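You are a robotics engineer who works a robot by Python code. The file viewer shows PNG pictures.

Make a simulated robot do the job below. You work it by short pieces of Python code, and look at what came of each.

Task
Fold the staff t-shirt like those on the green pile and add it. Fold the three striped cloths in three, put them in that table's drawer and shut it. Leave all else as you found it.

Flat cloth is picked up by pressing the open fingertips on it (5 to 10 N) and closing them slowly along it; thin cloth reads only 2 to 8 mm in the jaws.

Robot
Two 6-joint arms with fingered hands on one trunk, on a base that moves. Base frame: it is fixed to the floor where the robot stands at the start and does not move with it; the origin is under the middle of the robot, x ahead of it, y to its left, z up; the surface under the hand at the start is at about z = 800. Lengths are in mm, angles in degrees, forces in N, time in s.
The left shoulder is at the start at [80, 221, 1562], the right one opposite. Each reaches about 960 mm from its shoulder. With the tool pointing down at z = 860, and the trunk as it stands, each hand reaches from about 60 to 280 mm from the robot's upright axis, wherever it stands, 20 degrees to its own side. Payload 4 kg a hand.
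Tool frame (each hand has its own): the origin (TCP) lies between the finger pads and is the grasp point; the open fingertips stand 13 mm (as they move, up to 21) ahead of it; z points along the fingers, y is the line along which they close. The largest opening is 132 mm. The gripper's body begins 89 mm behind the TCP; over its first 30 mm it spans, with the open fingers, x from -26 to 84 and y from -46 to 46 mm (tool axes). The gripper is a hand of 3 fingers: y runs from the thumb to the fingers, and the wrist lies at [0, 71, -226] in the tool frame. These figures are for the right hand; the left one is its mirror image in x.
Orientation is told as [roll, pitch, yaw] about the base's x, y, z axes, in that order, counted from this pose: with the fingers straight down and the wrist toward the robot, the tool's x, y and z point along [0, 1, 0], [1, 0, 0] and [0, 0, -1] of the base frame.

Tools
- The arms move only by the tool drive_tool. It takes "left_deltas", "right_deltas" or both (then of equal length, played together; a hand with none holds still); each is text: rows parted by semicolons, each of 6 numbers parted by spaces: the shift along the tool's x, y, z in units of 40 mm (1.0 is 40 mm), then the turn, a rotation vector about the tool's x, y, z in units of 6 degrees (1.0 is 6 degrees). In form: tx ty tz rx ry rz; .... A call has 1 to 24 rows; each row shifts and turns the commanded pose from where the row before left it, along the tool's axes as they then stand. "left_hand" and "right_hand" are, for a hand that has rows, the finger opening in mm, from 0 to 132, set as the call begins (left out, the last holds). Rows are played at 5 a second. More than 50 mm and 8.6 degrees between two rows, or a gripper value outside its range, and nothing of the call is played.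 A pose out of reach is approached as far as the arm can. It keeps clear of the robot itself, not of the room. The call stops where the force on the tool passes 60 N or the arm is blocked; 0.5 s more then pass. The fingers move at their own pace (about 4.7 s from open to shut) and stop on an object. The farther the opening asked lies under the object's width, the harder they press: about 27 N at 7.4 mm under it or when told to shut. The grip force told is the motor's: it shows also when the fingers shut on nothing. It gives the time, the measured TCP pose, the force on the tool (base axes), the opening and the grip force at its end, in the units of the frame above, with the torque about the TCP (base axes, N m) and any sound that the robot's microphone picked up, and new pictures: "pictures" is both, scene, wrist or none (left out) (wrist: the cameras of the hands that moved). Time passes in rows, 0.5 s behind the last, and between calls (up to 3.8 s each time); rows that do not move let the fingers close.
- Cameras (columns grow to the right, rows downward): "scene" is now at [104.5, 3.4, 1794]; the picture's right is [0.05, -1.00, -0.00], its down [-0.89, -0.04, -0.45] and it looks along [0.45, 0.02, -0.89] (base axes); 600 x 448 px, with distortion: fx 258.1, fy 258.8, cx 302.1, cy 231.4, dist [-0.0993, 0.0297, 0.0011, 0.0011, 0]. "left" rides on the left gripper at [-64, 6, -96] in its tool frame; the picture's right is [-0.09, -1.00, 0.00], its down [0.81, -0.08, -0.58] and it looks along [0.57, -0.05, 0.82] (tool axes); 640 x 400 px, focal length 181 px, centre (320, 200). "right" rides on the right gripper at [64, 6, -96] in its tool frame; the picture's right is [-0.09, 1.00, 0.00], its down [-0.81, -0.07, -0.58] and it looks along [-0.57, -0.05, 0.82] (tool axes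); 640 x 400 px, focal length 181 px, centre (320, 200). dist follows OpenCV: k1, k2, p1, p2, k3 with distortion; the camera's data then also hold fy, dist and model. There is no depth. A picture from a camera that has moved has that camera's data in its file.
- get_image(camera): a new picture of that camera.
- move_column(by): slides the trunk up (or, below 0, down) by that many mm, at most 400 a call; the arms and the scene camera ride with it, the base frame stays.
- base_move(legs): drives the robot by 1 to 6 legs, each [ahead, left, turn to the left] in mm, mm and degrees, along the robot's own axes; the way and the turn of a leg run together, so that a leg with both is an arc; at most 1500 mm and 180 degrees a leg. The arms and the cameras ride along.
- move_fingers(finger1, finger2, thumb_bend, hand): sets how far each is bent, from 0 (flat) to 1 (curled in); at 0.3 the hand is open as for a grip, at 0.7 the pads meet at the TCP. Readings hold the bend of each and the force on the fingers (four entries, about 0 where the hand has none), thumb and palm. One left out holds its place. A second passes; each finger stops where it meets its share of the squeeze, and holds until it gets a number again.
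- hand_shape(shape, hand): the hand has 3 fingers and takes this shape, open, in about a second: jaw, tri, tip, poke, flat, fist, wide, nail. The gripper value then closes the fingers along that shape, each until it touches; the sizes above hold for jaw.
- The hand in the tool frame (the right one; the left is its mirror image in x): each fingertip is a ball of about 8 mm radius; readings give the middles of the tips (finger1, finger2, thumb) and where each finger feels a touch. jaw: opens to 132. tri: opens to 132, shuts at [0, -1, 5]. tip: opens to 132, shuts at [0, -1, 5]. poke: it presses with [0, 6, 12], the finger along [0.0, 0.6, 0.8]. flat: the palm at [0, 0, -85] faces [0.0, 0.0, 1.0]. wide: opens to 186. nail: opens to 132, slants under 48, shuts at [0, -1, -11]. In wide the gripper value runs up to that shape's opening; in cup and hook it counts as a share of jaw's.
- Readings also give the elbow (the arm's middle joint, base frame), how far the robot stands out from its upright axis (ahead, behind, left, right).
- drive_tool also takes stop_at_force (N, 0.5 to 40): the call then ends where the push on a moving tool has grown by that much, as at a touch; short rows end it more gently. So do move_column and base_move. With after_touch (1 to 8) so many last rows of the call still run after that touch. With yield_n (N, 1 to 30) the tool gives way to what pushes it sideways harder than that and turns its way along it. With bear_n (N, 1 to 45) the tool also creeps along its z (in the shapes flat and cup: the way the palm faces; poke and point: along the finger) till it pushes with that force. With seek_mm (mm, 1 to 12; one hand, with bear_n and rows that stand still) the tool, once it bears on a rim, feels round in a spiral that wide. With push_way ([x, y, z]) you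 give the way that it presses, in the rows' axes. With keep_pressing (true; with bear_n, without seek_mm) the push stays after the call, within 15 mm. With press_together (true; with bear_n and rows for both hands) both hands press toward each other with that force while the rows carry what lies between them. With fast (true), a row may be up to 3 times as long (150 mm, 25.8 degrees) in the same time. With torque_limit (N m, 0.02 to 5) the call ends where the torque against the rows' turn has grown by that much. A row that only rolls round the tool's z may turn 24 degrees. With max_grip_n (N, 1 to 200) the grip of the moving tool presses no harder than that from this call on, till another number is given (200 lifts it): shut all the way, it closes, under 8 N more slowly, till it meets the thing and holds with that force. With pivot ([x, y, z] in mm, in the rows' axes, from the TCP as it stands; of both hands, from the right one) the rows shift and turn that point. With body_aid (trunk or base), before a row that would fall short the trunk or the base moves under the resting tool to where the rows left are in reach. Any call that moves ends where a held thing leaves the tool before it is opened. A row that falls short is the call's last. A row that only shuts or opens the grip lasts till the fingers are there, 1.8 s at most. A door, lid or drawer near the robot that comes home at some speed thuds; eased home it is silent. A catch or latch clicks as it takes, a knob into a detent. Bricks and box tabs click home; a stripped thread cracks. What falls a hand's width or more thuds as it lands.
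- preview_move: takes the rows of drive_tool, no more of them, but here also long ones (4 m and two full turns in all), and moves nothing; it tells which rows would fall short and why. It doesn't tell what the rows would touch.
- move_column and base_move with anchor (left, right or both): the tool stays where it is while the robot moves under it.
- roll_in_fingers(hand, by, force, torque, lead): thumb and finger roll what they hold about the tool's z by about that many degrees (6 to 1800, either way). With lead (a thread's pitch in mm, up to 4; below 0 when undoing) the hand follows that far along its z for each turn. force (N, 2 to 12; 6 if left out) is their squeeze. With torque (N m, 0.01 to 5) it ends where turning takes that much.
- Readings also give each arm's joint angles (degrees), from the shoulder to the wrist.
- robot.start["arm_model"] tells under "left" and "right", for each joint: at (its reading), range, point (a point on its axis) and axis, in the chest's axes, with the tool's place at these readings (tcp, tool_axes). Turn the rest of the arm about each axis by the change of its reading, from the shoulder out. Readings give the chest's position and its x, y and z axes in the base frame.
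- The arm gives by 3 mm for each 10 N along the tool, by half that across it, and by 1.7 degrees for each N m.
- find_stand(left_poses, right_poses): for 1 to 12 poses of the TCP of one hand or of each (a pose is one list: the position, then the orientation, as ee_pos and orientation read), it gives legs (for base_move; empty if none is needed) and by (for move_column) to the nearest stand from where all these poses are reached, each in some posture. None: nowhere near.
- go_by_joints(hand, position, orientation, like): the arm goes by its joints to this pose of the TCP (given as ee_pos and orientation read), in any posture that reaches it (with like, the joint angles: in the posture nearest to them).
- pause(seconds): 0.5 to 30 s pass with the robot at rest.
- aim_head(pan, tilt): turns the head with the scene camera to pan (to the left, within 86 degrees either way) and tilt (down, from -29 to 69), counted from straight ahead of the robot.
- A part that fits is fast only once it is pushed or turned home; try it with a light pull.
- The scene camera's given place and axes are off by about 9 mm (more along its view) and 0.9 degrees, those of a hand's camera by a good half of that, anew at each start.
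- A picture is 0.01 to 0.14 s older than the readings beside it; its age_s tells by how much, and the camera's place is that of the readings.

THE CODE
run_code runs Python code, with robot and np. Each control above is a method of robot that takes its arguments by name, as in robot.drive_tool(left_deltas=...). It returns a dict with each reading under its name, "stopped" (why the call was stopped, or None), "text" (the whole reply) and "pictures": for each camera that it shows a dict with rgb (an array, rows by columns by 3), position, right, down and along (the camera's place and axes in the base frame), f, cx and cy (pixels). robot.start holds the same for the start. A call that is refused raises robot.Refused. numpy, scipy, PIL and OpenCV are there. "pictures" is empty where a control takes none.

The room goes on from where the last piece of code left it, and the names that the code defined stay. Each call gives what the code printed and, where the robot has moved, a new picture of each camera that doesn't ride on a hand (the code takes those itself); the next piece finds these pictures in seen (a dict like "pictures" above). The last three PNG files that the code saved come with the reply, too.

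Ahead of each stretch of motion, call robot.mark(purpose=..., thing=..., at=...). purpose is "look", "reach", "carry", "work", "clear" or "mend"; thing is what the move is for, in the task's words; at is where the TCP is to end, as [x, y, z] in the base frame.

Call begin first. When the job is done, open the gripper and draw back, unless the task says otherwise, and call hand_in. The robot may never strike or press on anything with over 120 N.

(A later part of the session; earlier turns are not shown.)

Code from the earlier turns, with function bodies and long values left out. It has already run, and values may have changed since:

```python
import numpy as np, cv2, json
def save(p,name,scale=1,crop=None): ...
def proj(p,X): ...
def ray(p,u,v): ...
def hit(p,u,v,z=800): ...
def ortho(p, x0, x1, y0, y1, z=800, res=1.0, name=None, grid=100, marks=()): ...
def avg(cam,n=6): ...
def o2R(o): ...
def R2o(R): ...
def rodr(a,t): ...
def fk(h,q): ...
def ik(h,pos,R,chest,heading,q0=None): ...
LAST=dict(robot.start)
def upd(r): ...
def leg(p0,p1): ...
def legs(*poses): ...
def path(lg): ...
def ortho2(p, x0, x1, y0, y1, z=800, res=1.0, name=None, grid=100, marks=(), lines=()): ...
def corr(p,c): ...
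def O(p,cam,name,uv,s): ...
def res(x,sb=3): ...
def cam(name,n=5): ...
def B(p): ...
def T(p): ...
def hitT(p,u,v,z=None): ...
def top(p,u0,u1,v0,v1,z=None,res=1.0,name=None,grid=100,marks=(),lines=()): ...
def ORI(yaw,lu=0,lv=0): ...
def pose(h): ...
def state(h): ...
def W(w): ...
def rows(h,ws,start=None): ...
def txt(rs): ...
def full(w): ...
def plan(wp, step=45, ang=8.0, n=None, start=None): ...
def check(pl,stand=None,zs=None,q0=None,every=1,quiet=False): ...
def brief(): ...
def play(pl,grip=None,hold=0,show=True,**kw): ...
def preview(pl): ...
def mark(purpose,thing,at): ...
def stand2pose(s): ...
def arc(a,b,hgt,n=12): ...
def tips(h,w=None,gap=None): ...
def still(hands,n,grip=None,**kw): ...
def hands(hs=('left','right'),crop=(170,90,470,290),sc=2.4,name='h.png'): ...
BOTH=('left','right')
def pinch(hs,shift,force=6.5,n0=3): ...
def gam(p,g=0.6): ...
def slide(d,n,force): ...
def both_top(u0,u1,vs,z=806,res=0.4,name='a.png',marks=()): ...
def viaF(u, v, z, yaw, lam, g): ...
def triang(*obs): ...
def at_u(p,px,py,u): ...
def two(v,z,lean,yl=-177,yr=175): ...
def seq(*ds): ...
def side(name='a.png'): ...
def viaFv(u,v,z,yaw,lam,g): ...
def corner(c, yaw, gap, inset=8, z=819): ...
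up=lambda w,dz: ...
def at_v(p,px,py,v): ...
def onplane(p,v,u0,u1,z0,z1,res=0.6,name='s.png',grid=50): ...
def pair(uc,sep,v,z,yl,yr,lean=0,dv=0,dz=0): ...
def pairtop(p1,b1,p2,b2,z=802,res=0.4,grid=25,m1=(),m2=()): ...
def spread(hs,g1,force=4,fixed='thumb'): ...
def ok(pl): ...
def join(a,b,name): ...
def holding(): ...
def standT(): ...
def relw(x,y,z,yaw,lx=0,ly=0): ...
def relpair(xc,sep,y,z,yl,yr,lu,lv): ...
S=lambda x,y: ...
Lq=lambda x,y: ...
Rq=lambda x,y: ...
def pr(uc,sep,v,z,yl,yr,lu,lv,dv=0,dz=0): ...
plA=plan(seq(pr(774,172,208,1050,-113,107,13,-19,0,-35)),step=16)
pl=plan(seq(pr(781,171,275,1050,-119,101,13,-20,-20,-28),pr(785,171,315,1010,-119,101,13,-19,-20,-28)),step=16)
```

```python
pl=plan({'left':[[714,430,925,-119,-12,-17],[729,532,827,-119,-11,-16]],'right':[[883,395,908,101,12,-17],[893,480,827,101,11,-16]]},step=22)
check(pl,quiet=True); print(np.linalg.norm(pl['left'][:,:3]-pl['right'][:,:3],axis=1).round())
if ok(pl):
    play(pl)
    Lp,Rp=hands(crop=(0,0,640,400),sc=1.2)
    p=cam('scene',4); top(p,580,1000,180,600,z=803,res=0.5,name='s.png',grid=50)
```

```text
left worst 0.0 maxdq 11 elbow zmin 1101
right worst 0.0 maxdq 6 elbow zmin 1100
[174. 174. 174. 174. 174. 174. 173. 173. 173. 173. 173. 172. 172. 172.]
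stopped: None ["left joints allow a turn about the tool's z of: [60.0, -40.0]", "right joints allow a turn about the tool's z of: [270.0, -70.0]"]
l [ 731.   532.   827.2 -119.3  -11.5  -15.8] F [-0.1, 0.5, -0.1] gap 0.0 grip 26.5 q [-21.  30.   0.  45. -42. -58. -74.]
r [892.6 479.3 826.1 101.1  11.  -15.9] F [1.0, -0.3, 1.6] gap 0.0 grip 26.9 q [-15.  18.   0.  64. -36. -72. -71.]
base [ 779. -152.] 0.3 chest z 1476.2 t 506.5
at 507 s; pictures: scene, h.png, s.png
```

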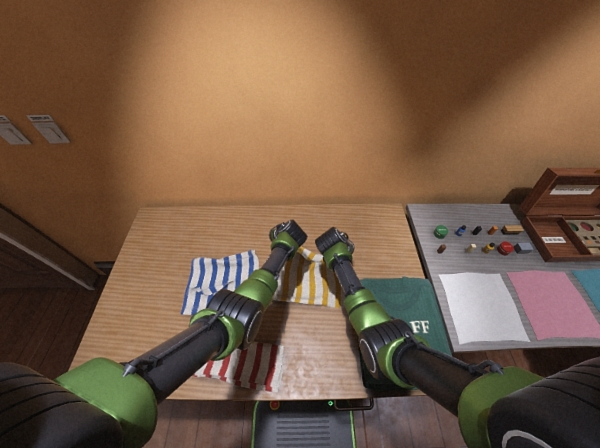

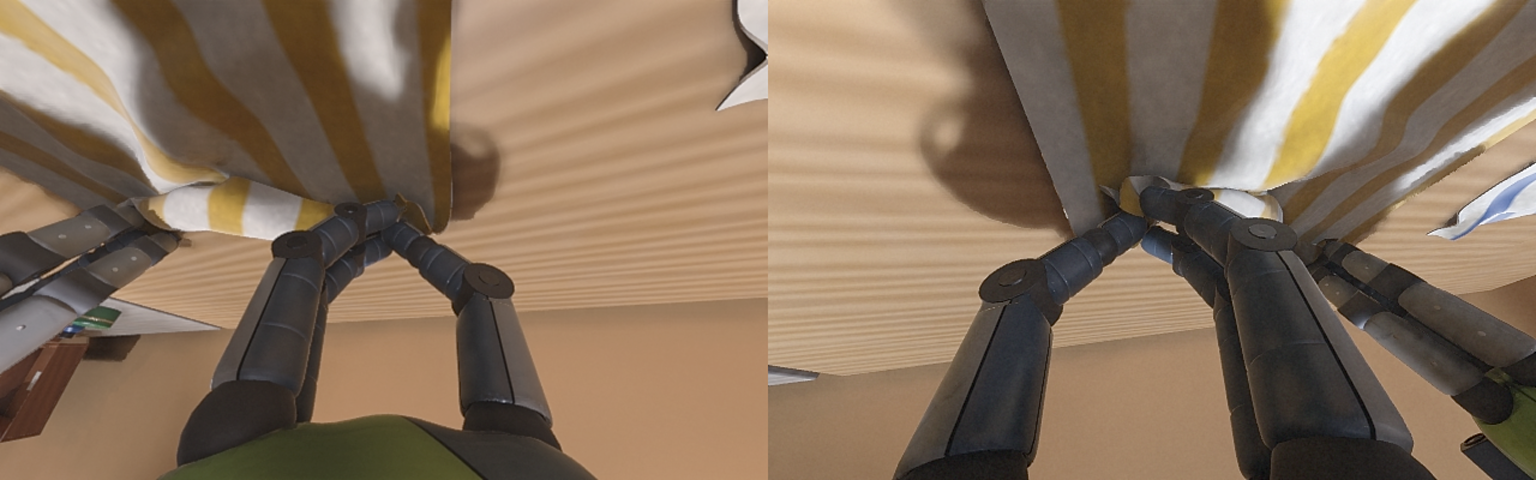

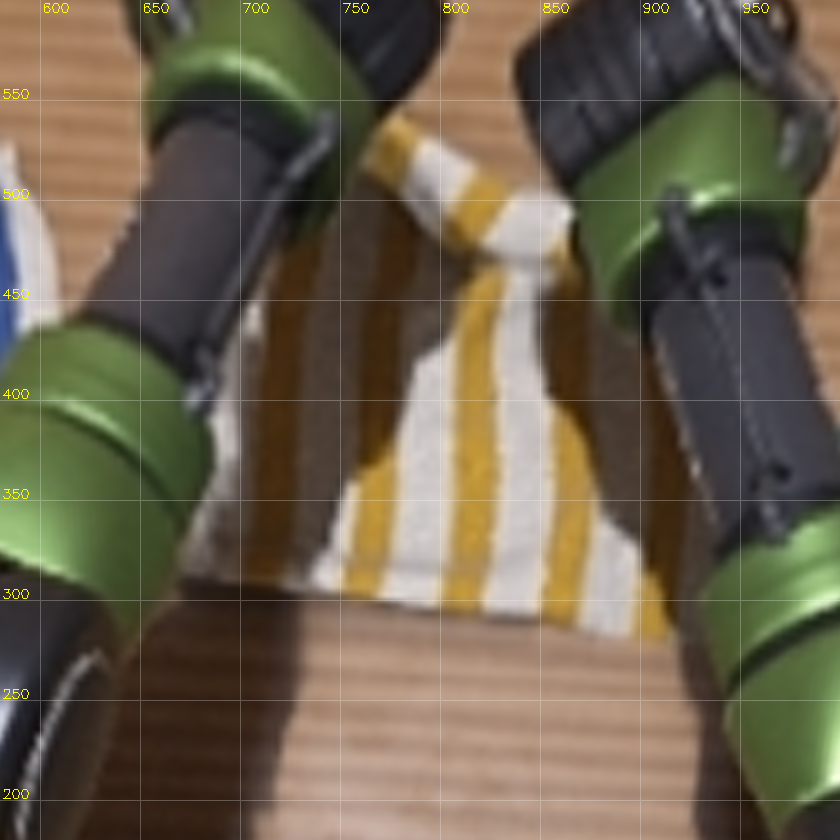

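```python
mark('clear','yellow striped cloth',[905,330,950])
still(BOTH,5,grip=32)
pl=plan({'left':[[727,532,870,-120,-10,-14],[680,380,950,-140,-2,-4]],'right':[[895,480,870,103,10,-14],[895,370,950,135,2,-4]]},step=36)
if ok(pl):
    play(pl)
    Lp,Rp=hands(crop=(0,0,640,400),sc=1.2)
    p=cam('scene',4); top(p,580,1000,180,600,z=803,res=0.5,name='s.png',grid=50)
    pairtop(Lp,(630,830,250,600),Rp,(790,990,250,600),z=803,res=0.35)
```

```text
stopped: None ['left_mean force: [0.1, 0.71, 0.54]', 'right_mean force: [0.98, -0.4, 1.02]']
stopped: None ["left joints allow a turn about the tool's z of: [50.0, -50.0]", "right joints allow a turn about the tool's z of: [40.0, -50.0]"]
l [ 681.   379.3  949.5 -139.8   -2.    -4.4] F [-0.3, 0.5, 0.3] gap 33.4 grip 0.1 q [ -24.    6.    0.  102.  -35.  -84. -118.]
r [895.3 370.6 950.9 134.8   1.7  -4. ] F [0.8, 0.5, 0.3] gap 32.4 grip 0.2 q [ -21.    4.    0.  104.  -36.  -86. -117.]
base [ 779. -152.] 0.3 chest z 1476.2 t 511.0
at 511 s; pictures: scene, h.png, s.png, a.png
```

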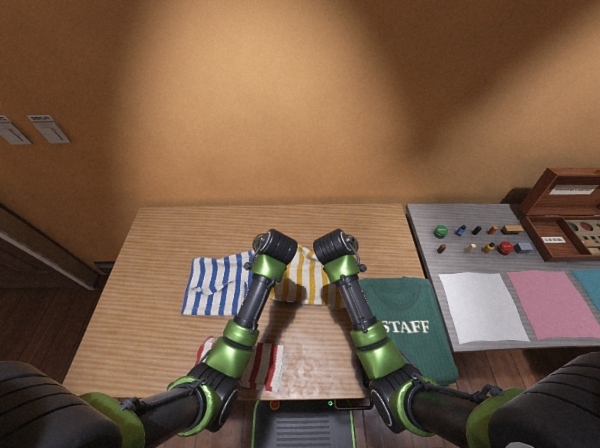

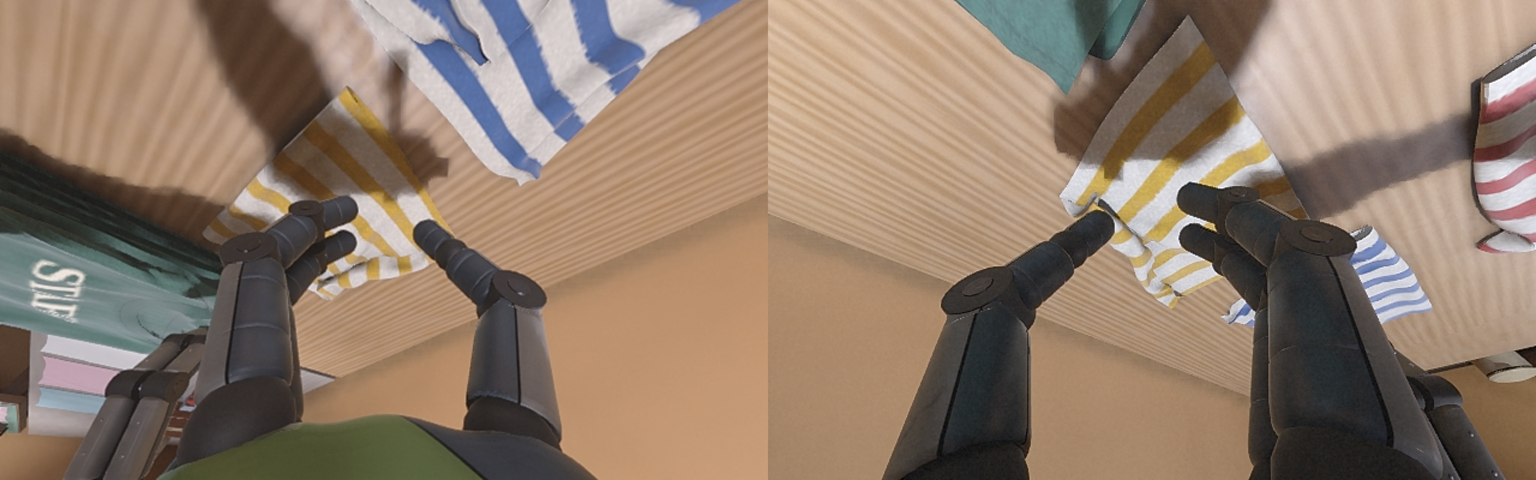

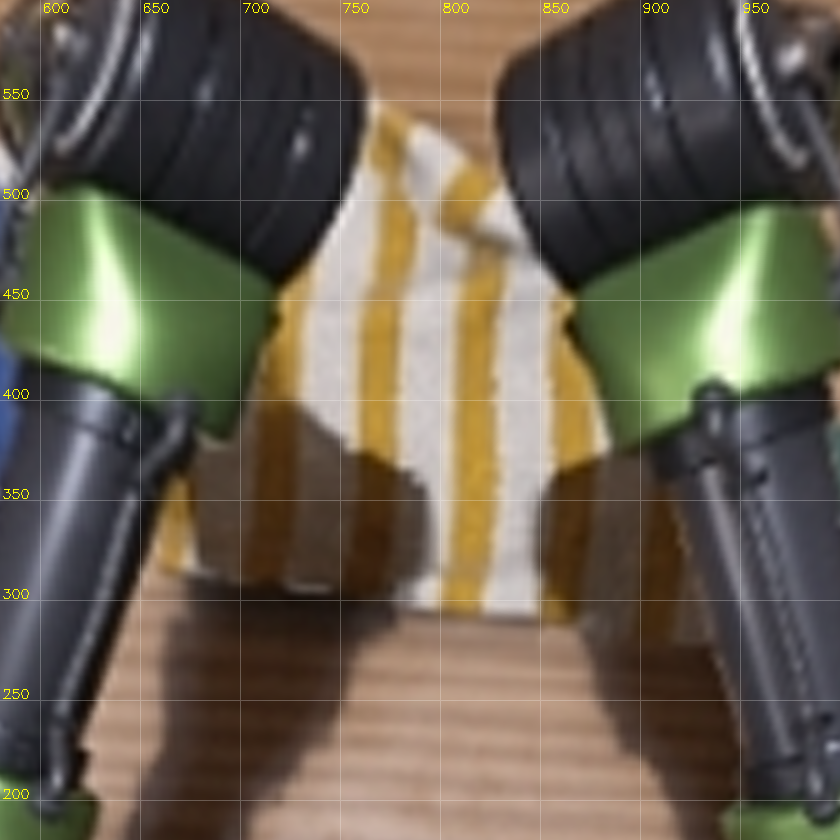

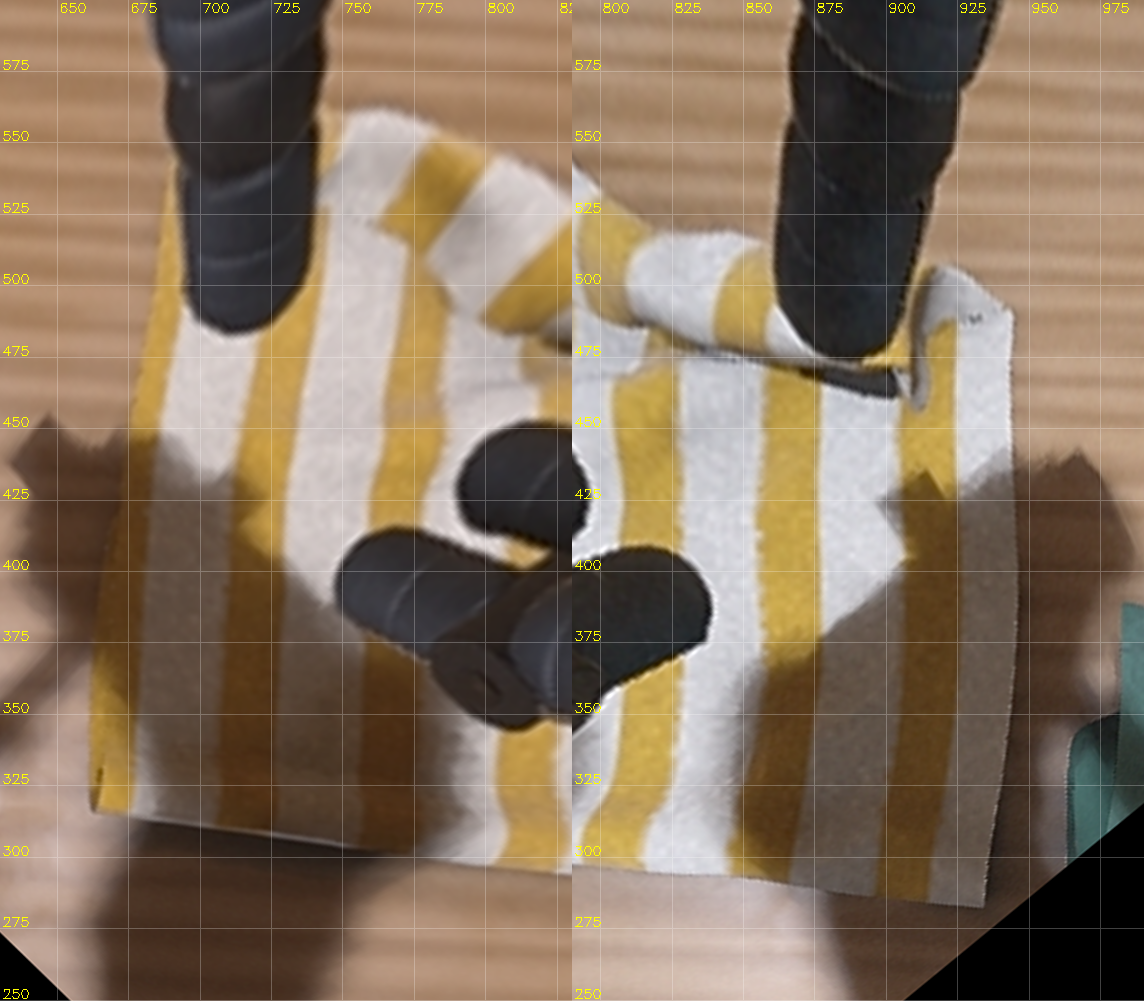

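```python
st=(735,-730,0)
mark('reach','drawer',[851,-207,950])
r=upd(robot.base_move(legs=legs(stand2pose(st)))); print(r['stopped']); brief()
Lp,Rp=hands(crop=(0,0,640,400),sc=1.2)
p=cam('scene',5); save(gam(p,0.7),'s.png',2)
```

```text
None
l [ 639.2 -204.   949.6 -140.3   -2.1   -4.4] F [0.1, 0.4, 0.2] gap 33.4 grip 0.0 q [ -24.    6.    0.  102.  -35.  -84. -118.]
r [ 853.4 -214.5  950.6  134.1    1.8   -4. ] F [0.4, 0.1, 0.5] gap 32.4 grip 0.1 q [ -21.    4.    0.  104.  -36.  -86. -117.]
base [ 726. -735.] -0.5 chest z 1476.2 t 515.2
at 515 s; pictures: scene, h.png, s.png
```

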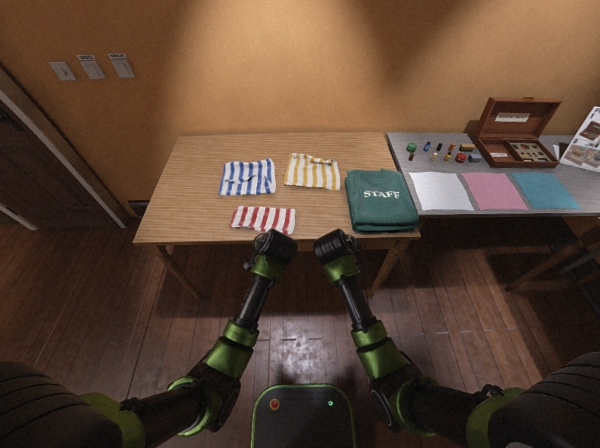

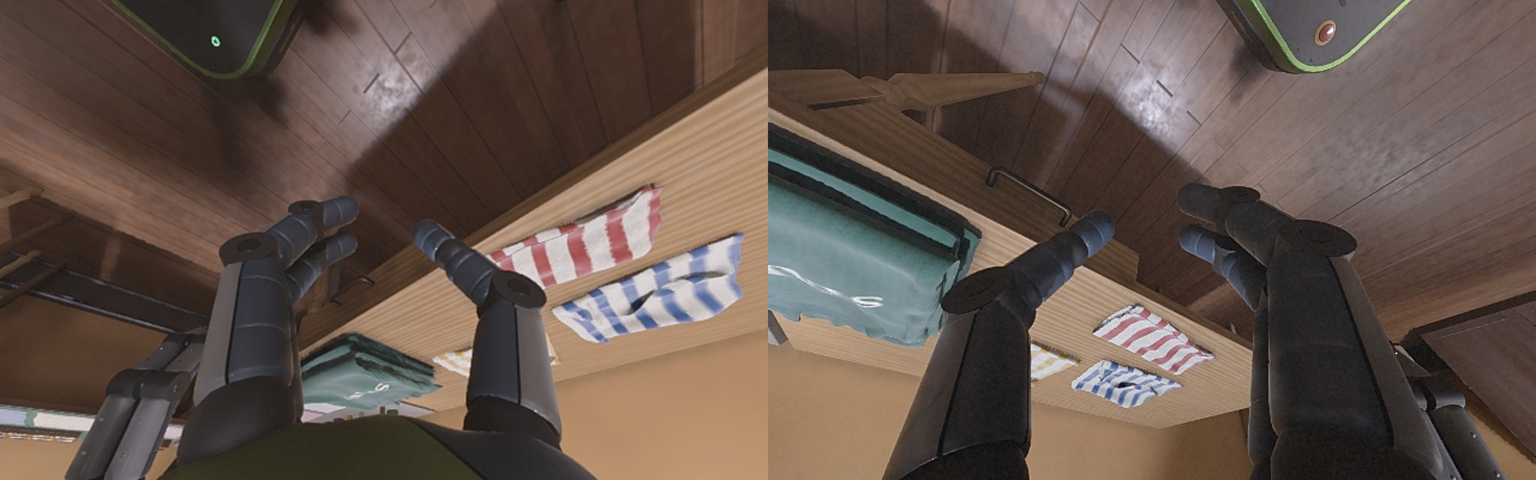

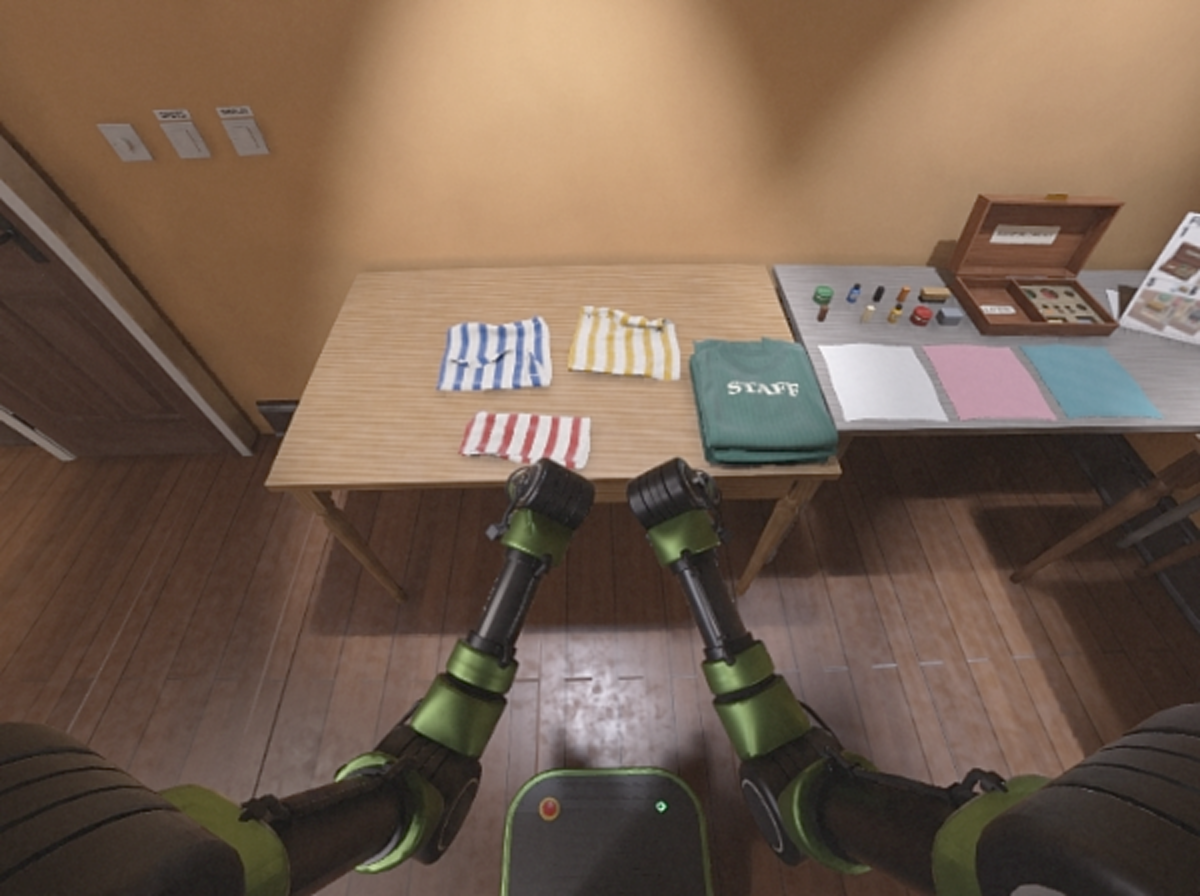

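```python
Lp0,Rp0=cam('left',5),cam('right',5)
upd(robot.move_column(by=-146)); brief()
Lp,Rp=cam('left',5),cam('right',5)
save(gam(Rp0,0.45),'a.png',6,crop=(140,100,330,260))
save(gam(Rp,0.45),'b.png',2.4)
save(gam(Lp,0.45),'s.png',2.4)
```

```text
l [ 639.5 -204.3  804.8 -140.3   -2.1   -4.4] F [-0.1, 0.6, -0.1] gap 33.4 grip 0.1 q [ -24.    6.    0.  102.  -35.  -84. -118.]
r [ 853.7 -214.8  806.   134.1    1.8   -4.1] F [0.2, 0.3, 0.4] gap 32.4 grip 0.1 q [ -21.    4.    0.  104.  -36.  -86. -117.]
base [ 726. -735.] -0.5 chest z 1330.2 t 517.6
at 518 s; pictures: scene, a.png, b.png, s.png
```

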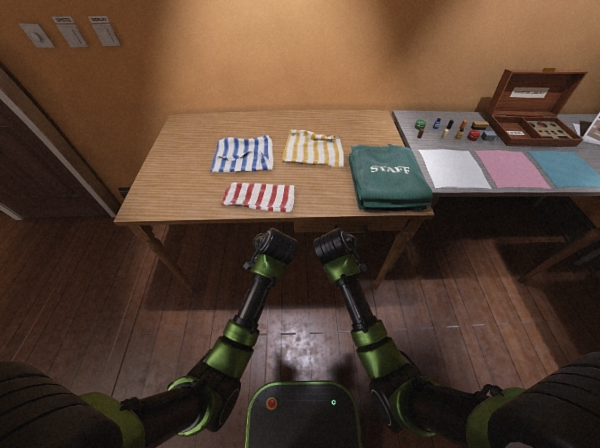

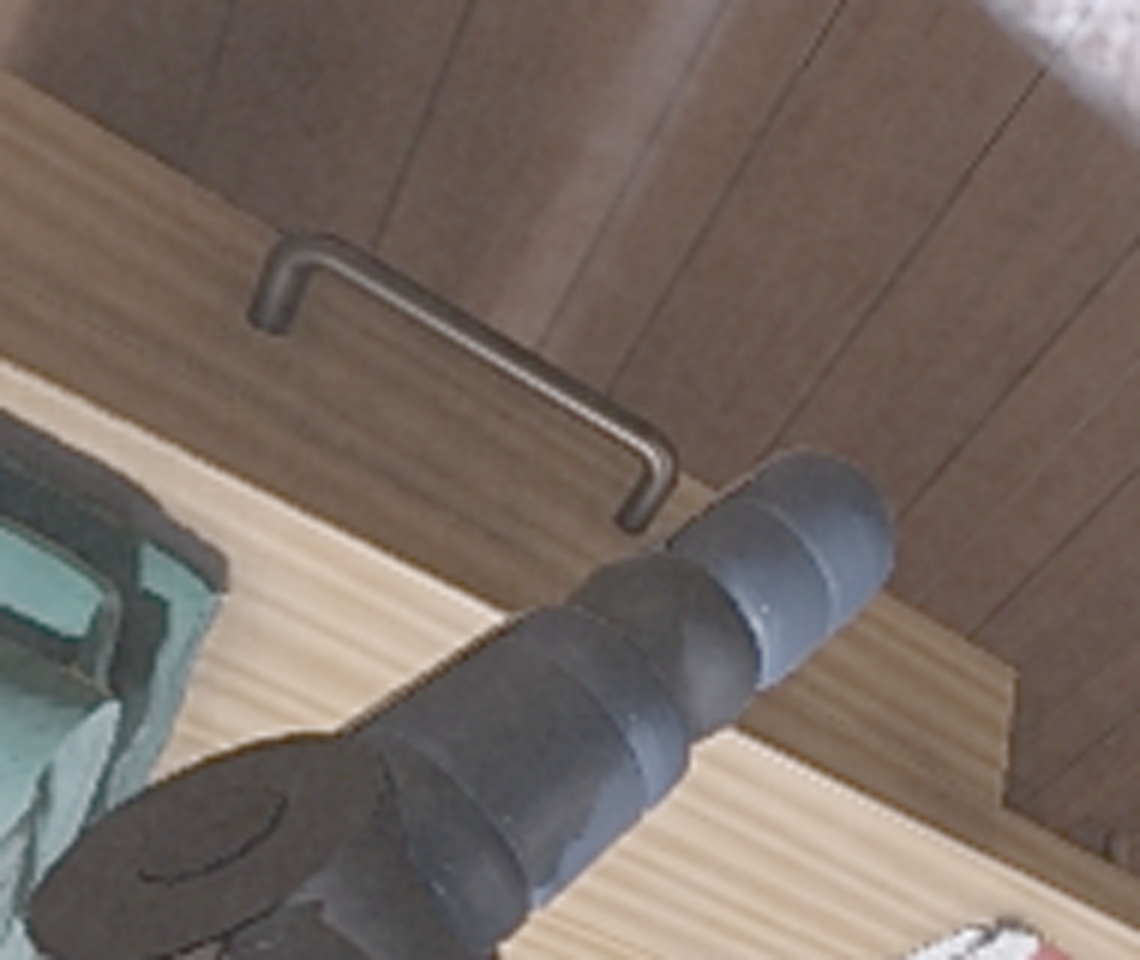

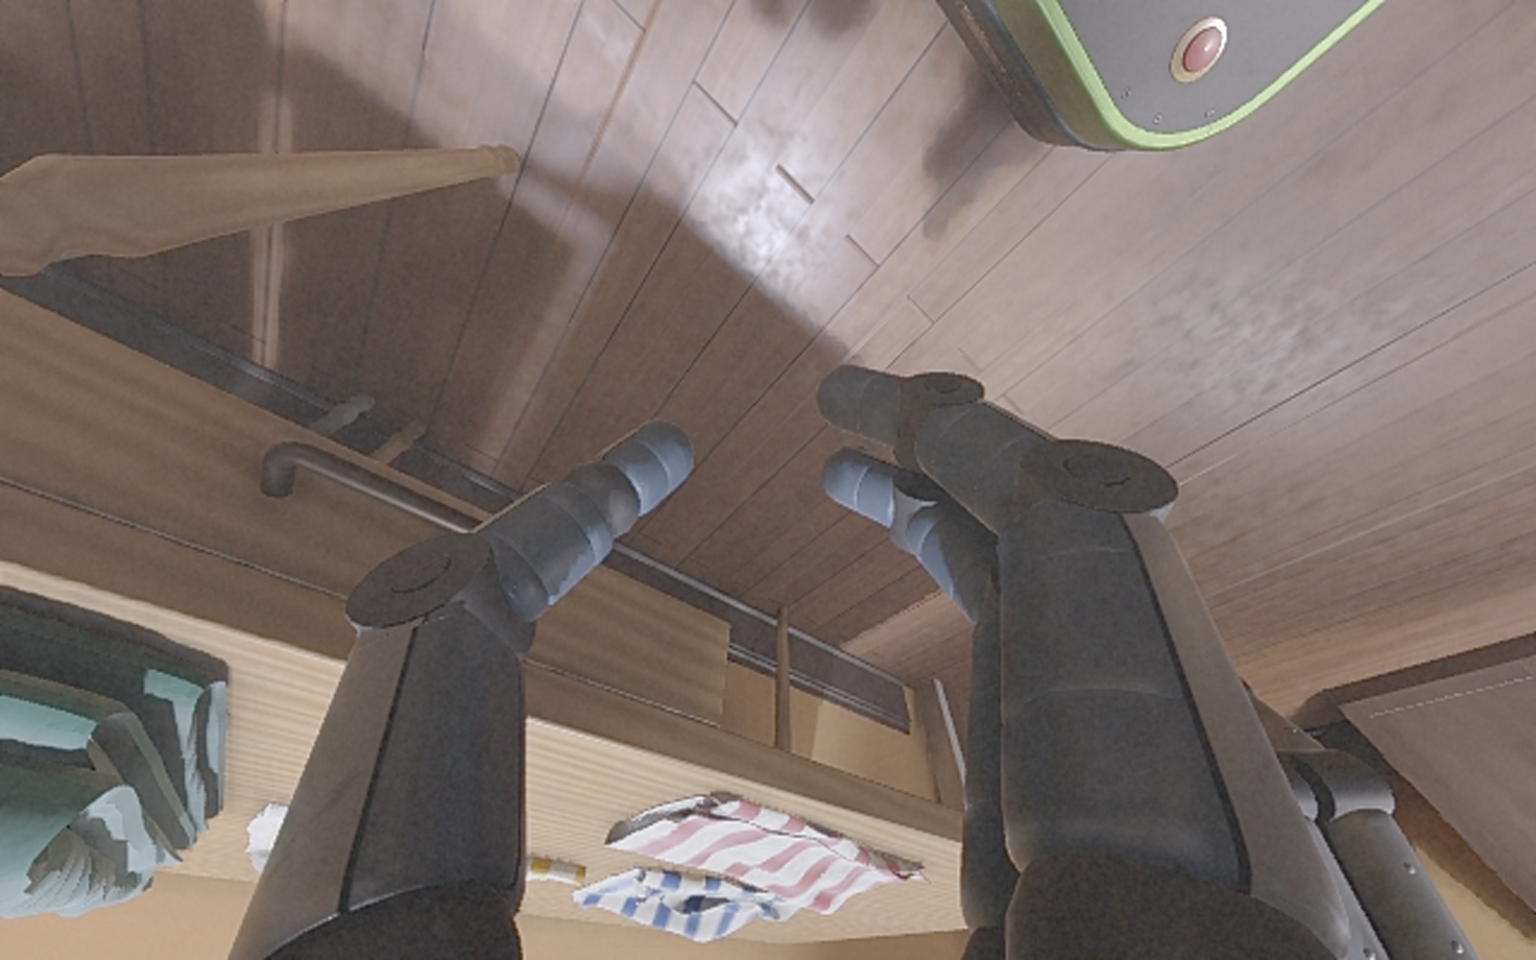

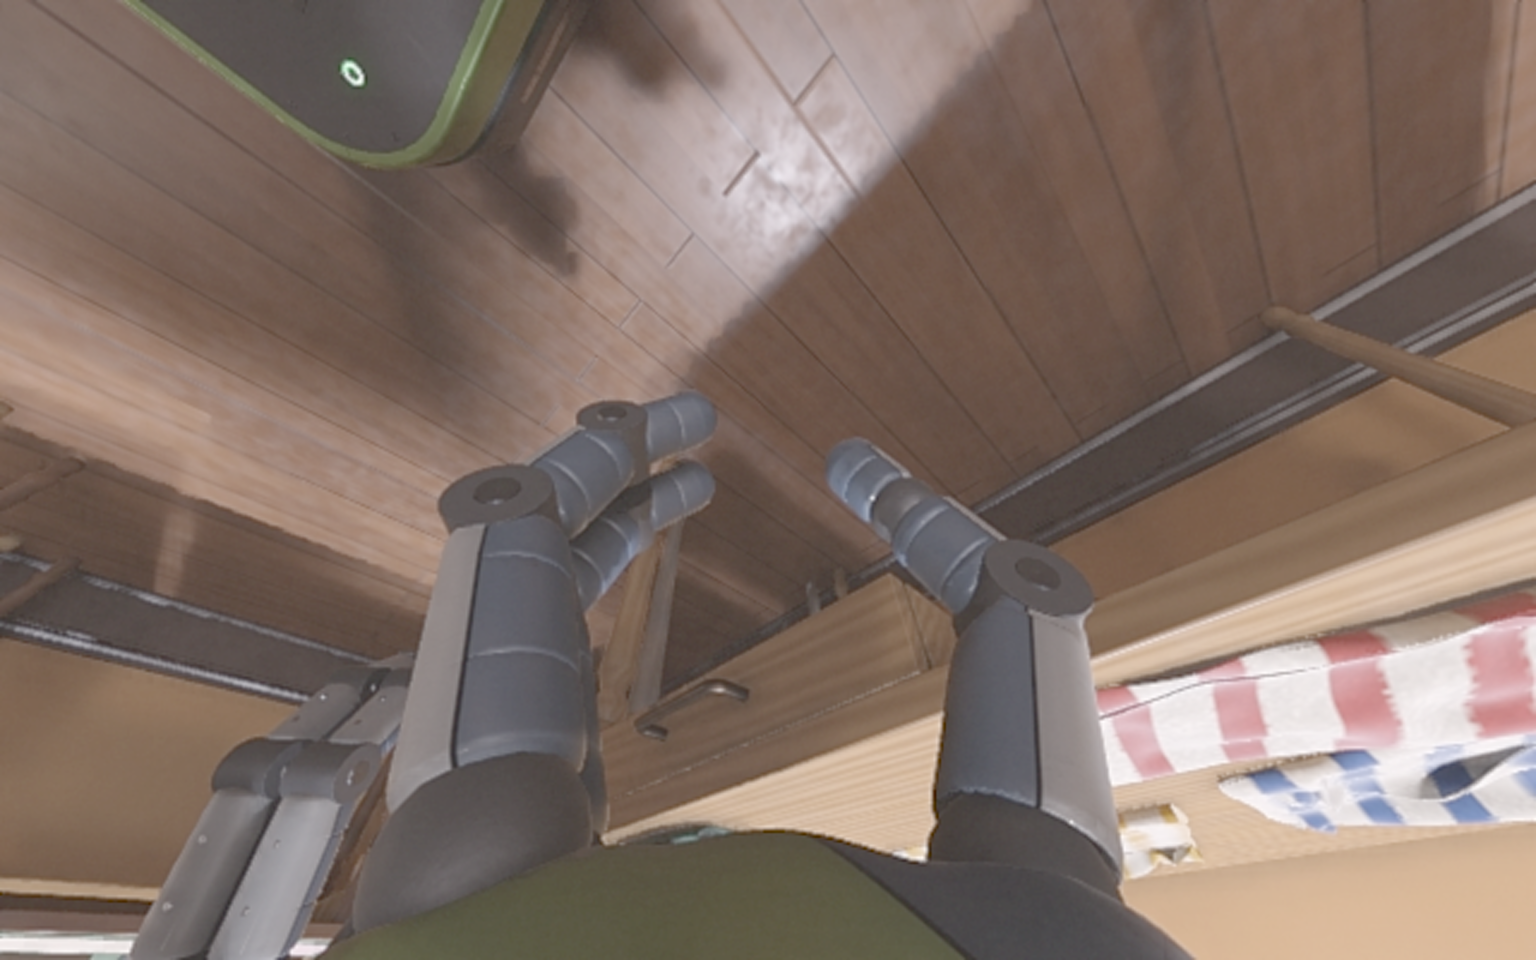

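```python
A=lambda x,y:(Rp0,140+x/6-.5,100+y/6-.5); Bq=lambda x,y:(Rp,x/2.4-.5,y/2.4-.5); Cq=lambda x,y:(Lp,x/2.4-.5,y/2.4-.5)
print('right post base',triang(A(268,318),Bq(277,487),Cq(663,736)).round(1),triang(A(268,318),Bq(277,487)).round(1))
print('right bend',triang(A(300,243),Bq(278,448),Cq(640,726)).round(1))
print('left post base',triang(A(630,520),Cq(744,695)).round(1))
print('left bend',triang(A(668,452),Cq(712,683)).round(1))
print('front bottom left',triang(A(1018,675),Bq(730,626),Cq(893,573)).round(1))
print('front top left',triang(Bq(723,727),Cq(922,672)).round(1))
for x,y in [(400,298),(500,357),(600,415)]: print([at_v(*A(x,y),v).round() for v in (-35,-30)])
print('table edge',hitT(*Bq(200,620),799).round(),hitT(*Bq(700,765),799).round())
```

```text
right post base [1000.9    6.9  727. ] [1001.3    8.7  726.5]
right bend [1001.8  -21.5  724.2]
left post base [881.7   8.3 725.5]
left bend [883.6 -27.  725.2]
front bottom left [711.2  13.  685.9]
front top left [711.7   9.9 767.5]
[array([968., -35., 740.]), array([969., -30., 734.])]
[array([938., -35., 740.]), array([939., -30., 734.])]
[array([906., -35., 740.]), array([906., -30., 733.])]
table edge [974.  -3. 799.] [733.  -1. 799.]
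at 518 s; pictures: none, as the robot has not moved
```

```python
for yaw,lv,mid in [(176,-60,155),(0,-65,70),(0,-55,70)]:
    print('---',yaw,lv)
    pl=plan({'right':[[900,-170,790,mid,0,lv/2],[942,-85,760,yaw,0,lv],[942,-21,725,yaw,0,lv],[942,-200,725,yaw,0,lv],[942,-400,725,yaw,0,lv]]},step=40)
    check(pl,every=3)
```

```text
--- 176 -60
r [ 865. -207.  803.  139.    1.  -10.] [ -20.    1.    0.  106.  -37.  -77. -118.] e0 elbow [ 935. -619.  956.]
r [ 897. -174.  791.  154.    0.  -28.] [ -15.   -7.    0.  105.  -45.  -45. -117.] e0 elbow [ 952. -669.  954.]
r [ 924. -138.  779.  167.    0.  -47.] [ -8. -10.   0.  94. -96. -16. -73.] e0 elbow [ 952. -684.  954.]
r [942. -61. 748. 176.   0. -60.] [  -4.    4.    0.   66. -164.  -31.  -12.] e8 elbow [ 945. -598.  959.]
r [942. -91. 725. 176.   0. -60.] [  -5.    1.    0.   64. -164.  -35.  -11.] e9 elbow [ 946. -615.  956.]
r [ 942. -207.  725.  176.    0.  -60.] [  -6.  -16.    0.   81. -164.  -36.  -11.] e6 elbow [ 956. -728.  960.]
r [ 942. -323.  725.  176.    0.  -60.] [  -8.  -31.    0.   89. -164.  -43.  -10.] e2 elbow [ 972. -821.  990.]
r [ 942. -400.  725.  176.    0.  -60.] [ -24.  -40.    0.   92. -148.  -54.  -21.] e0 elbow [1033. -855. 1019.]
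right worst 11.6 maxdq 46 elbow zmin 954
--- 0 -65
r [ 859. -211.  805.  127.    1.   -7.] [ -21.    4.    0.  103.  -39.  -87. -109.] e0 elbow [ 927. -599.  959.]
r [ 876. -198.  800.  105.    1.  -17.] [-21.   4.   0. 101. -45. -92. -86.] e0 elbow [ 927. -600.  959.]
r [ 891. -181.  794.   83.    0.  -27.] [-19.   4.   0.  99. -44. -96. -63.] e0 elbow [ 929. -599.  959.]
r [ 906. -163.  788.   61.    0.  -37.] [-16.   3.   0.  98. -37. -96. -41.] e0 elbow [ 933. -601.  959.]
r [ 919. -149.  783.   39.    0.  -47.] [-12.   2.   0.  98. -26. -91. -21.] e0 elbow [ 940. -612.  957.]
r [ 932. -131.  777.   18.    0.  -57.] [ -6.  -1.   0.  97. -13. -80.  -6.] e0 elbow [ 946. -625.  955.]
r [942. -73. 754.   0.   0. -65.] [ -1.   5.   0.  83.  -0. -63.   1.] e0 elbow [ 948. -589.  961.]
r [942. -81. 725.   0.   0. -65.] [ -2.   5.   0.  79.  -1. -59.   1.] e0 elbow [ 948. -591.  960.]
r [ 942. -201.  725.    0.    0.  -65.] [ -2. -14.   0.  98.  -1. -59.   2.] e0 elbow [ 951. -711.  957.]
r [ 942. -320.  725.    0.    0.  -65.] [ -3. -31.   0. 110.  -1. -53.   3.] e0 elbow [ 956. -822.  990.]
r [ 942. -400.  725.    0.    0.  -65.] [ -5. -43.   0. 114.  -3. -47.   6.] e0 elbow [ 968. -886. 1029.]
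right worst 0.0 maxdq 11 elbow zmin 954
--- 0 -55
r [ 859. -211.  805.  127.    1.   -7.] [ -21.    4.    0.  103.  -39.  -88. -109.] e0 elbow [ 926. -597.  960.]
r [ 876. -198.  800.  105.    1.  -15.] [-20.   5.   0. 100. -44. -94. -87.] e0 elbow [ 925. -592.  961.]
r [ 892. -181.  794.   82.    0.  -23.] [-18.   6.   0.  97. -43. -99. -65.] e0 elbow [ 926. -585.  962.]
r [ 906. -163.  787.   60.    0.  -31.] [ -15.    7.    0.   96.  -36. -101.  -44.] e0 elbow [ 929. -581.  963.]
r [ 920. -148.  783.   38.    0.  -40.] [-11.   5.   0.  96. -25. -99. -24.] e0 elbow [ 936. -587.  961.]
r [ 932. -130.  777.   17.    0.  -48.] [ -6.   4.   0.  95. -11. -91.  -8.] e0 elbow [ 943. -596.  959.]
r [942. -67. 751.   0.   0. -55.] [ -1.  10.   0.  81.  -0. -76.   1.] e0 elbow [ 948. -554.  969.]
r [942. -86. 725.   0.   0. -55.] [ -1.   8.   0.  80.  -0. -73.   1.] e0 elbow [ 948. -570.  965.]
r [ 942. -204.  725.    0.    0.  -55.] [ -2. -10.   0.  99.  -0. -74.   1.] e0 elbow [ 950. -689.  955.]
r [ 942. -322.  725.    0.    0.  -55.] [ -3. -28.   0. 113.  -1. -70.   2.] e0 elbow [ 955. -803.  982.]
r [ 942. -400.  725.    0.    0.  -55.] [ -4. -40.   0. 118.  -1. -63.   4.] e0 elbow [ 962. -871. 1018.]
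right worst 0.0 maxdq 12 elbow zmin 954
at 518 s; pictures: none, as the robot has not moved
```

```python
gh=[942,-20.5,724.5,0,0,-65]
pre=[942,-57,741.5,0,0,-65]
pl=plan({'right':[[905,-170,790,70,0,-33],[942,-95,759,2,0,-64],pre],'left':[[630,-202,850,-150,0,-3],[622,-200,895,-158,0,-2],[622,-200,900,-160,0,-2]]},step=36,ang=7.6)
if ok(pl):
    mark('reach','drawer handle',gh)
    play(pl,grip={'right':30})
    Rp=cam('right',4); save(gam(Rp,0.5),'b.png',2)
    print(tips('right').round())
```

```text
stopped: None ["left joints allow a turn about the tool's z of: [20.0, -50.0]", "right joints allow a turn about the tool's z of: [160.0, -160.0]"]
l [ 622.1 -200.1  899.  -159.8   -0.    -2. ] F [-0.3, 0.2, -0.3] gap 33.4 grip 0.0 q [ -20.    9.    0.  115.  -25.  -89. -147.]
r [941.9 -56.7 740.1   0.1   0.1 -64.8] F [2.1, -1.0, 0.9] gap 29.8 grip 0.1 q [ -2.   8.   0.  78.  -0. -61.   1.]
base [ 726. -735.] -0.5 chest z 1330.2 t 522.8
[[931. -41. 759.]
 [954. -43. 760.]
 [942. -63. 717.]]
at 523 s; pictures: scene, b.png
```

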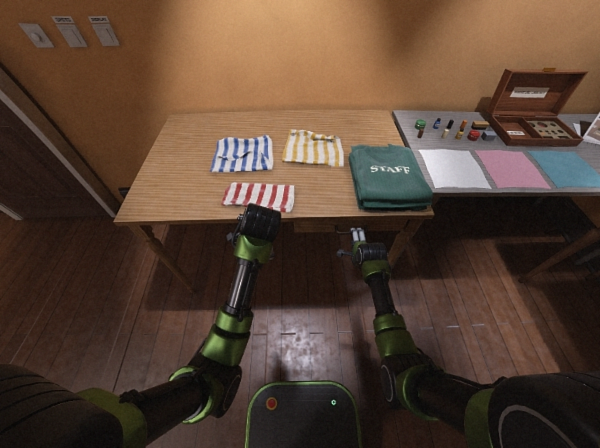

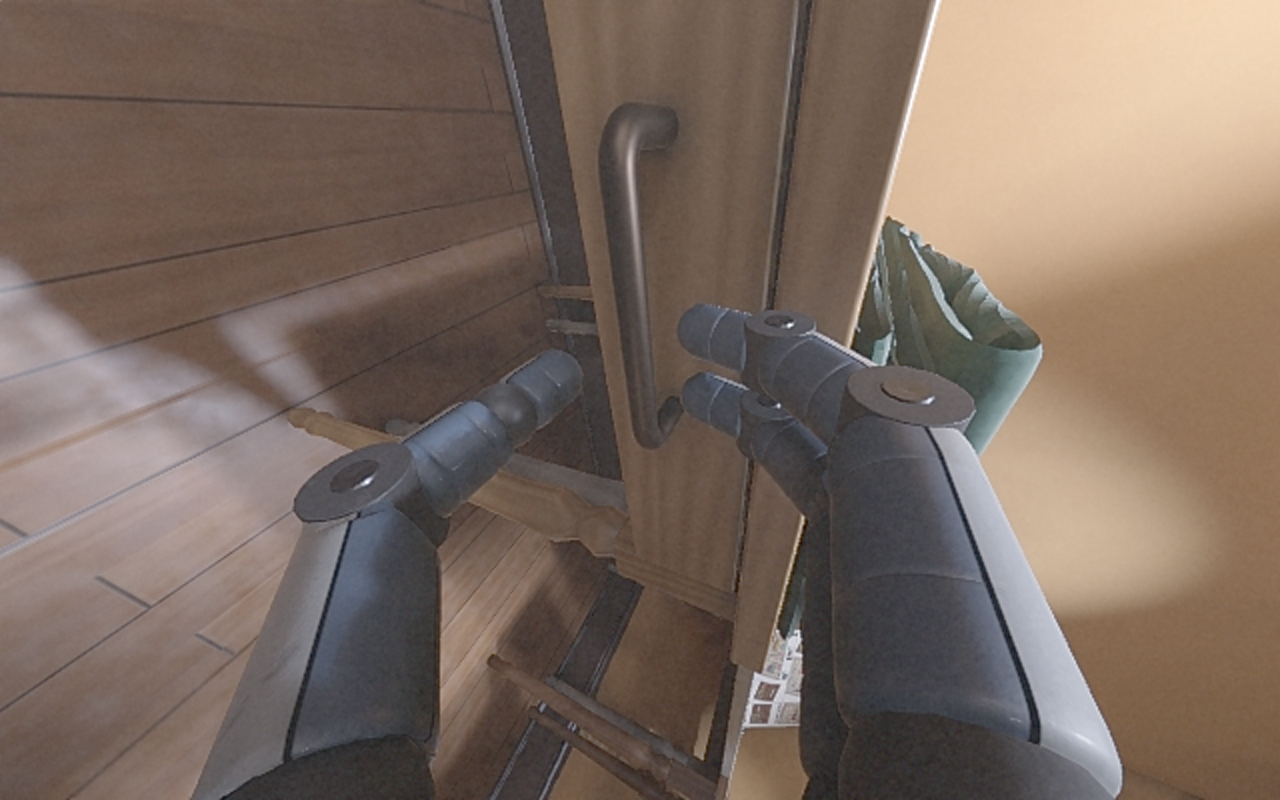

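```python
D=lambda x,y:(Rp,x/2-.5,y/2-.5)
print('left post base',triang(A(630,520),D(660,127)).round(1),'right post base',triang(A(268,318),D(675,408)).round(1))
print('left bend',triang(A(662,455),D(622,128)).round(1),'right bend',triang(A(300,250),D(650,436)).round(1))
for x,y in [(620,180),(630,290),(642,390)]: print([at_v(*D(x,y),v).round() for v in (-26,-22)])
```

```text
left post base [880.9  10.  725.2] right post base [1001.1    8.   727. ]
left bend [882.5 -25.2 728.5] right bend [999.9 -19.  724.2]
[array([893., -26., 726.]), array([893., -22., 724.])]
[array([926., -26., 726.]), array([928., -22., 724.])]
[array([968., -26., 726.]), array([971., -22., 724.])]
at 523 s; pictures: none, as the robot has not moved
```

```python
gh=[942,-21,724,0,0,-65]
play(plan({'right':[gh]},step=14),stop_at_force=6)
still(['right'],3,grip=0); brief(); print(LAST['right_fingertips'],LAST['right_touch'])
Rp=cam('right',3); save(gam(Rp,0.5),'b.png',4,crop=(200,60,460,300))
```

```text
stopped: None ["right joints allow a turn about the tool's z of: [160.0, -160.0]"]
l [ 622.3 -200.   898.4 -159.8    0.1   -2. ] F [-0.6, 0.4, -0.5] gap 33.4 grip 0.1 q [ -20.    9.    0.  114.  -25.  -89. -147.]
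r [941.3 -21.2 723.9   0.1   0.1 -65.2] F [2.2, -0.9, 1.1] gap 29.8 grip 0.1 q [ -2.  14.   0.  67.  -0. -56.   1.]
base [ 726. -735.] -0.5 chest z 1330.2 t 524.9
stopped: None ['left_mean force: [-0.52, 0.1, -0.35]', 'right_mean force: [2.16, 0.76, 0.31]', 'right_touch: [-, -, [0.0, -1.4, -3.7]]']
l [ 621.8 -199.2  898.2 -159.8    0.1   -2. ] F [-0.2, 0.0, -0.6] gap 33.4 grip 0.1 q [ -20.    9.    0.  115.  -25.  -89. -147.]
r [941.5 -20.2 720.2   0.1   0.3 -65. ] F [2.3, 4.4, -2.7] gap 0.0 grip 27.4 q [ -1.  14.   0.  66.  -0. -55.   1.]
base [ 726. -735.] -0.5 chest z 1330.1 t 526.9
[[11.8, 2.4, 2.5], [-12.7, 1.5, 2.6], [-0.5, -2.8, 0.5]] [None, None, [0.0, -1.4, -3.7]]
at 527 s; pictures: scene, b.png
```

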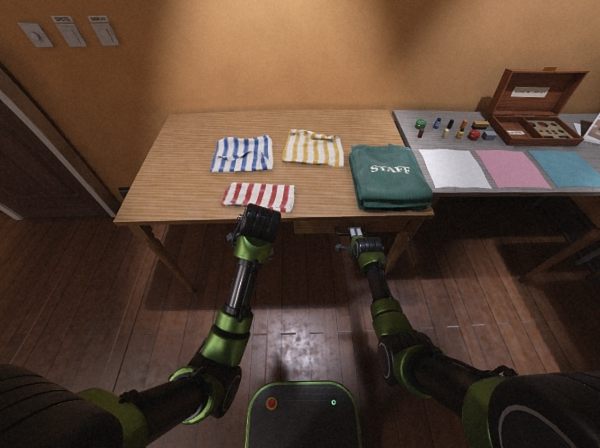

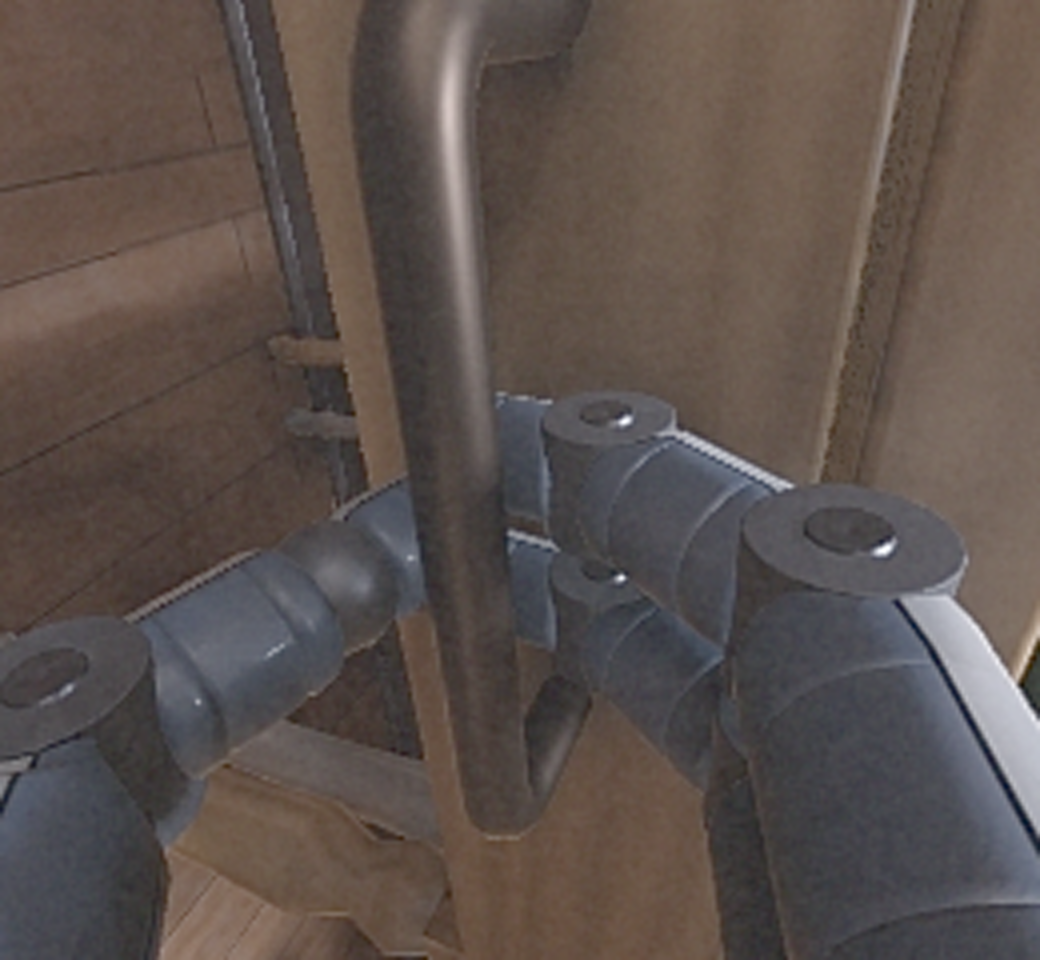

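```python
mark('work','drawer',[942,-360,722])
s=list(state('right')); 
def pullto(v,step,**kw):
    s=list(state('right')); w=[s[0],v,s[2],0,0,-65]
    return play(plan({'right':[w]},step=step),**kw)
r=pullto(-60,10,stop_at_force=22,yield_n=6)
print(r['text'][-600:])
Lp=cam('left',3); save(gam(Lp,0.5),'a.png',2)
```

```text
stopped: None ['right_touch: [-, -, [-0.5, -1.6, -3.0]]', "right joints allow a turn about the tool's z of: [160.0, -160.0]"]
l [ 621.9 -199.2  897.7 -159.8    0.1   -2. ] F [-0.4, -0.1, -0.3] gap 33.4 grip 0.1 q [ -20.    9.    0.  115.  -25.  -89. -147.]
r [941.7 -59.9 720.   -0.4  -0.3 -64.8] F [1.5, 4.1, -2.5] gap 0.0 grip 27.0 q [ -2.   8.   0.  75.  -1. -58.   2.]
base [ 726. -735.] -0.5 chest z 1330.2 t 529.0
 [0.0, 0.0, 0.1, 0.0, 22.6, 0.1]
right_fingertips: [[11.8, 2.4, 2.5], [-12.7, 1.5, 2.6], [-0.5, -2.8, 0.5]]
right_touch: [-, -, [-0.5, -1.6, -3.0]]
right_joint angles: [-1.7, 7.6, 0.0, 75.1, -0.7, -57.7, 1.8]
right_elbow: [1018.0, -987.0, 964.0]
right joints allow a turn about the tool's z of: [160.0, -160.0]
trunk travel left (down, up): [-583.0, 257.0]
robot x, y, heading: [784.4, -1133.2, 85.1]
stands out: [690.0, 290.0, 310.0, 300.0]
chest position: [787.4, -1129.7, 1330.2]
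chest axes: [[0.0857, 0.9963, -0.0037], [-0.9963, 0.0857, 0.0004], [0.0008, 0.0037, 1.0]]
head pan, tilt: [0.0, 55.0]
at 529 s; pictures: scene, a.png
```

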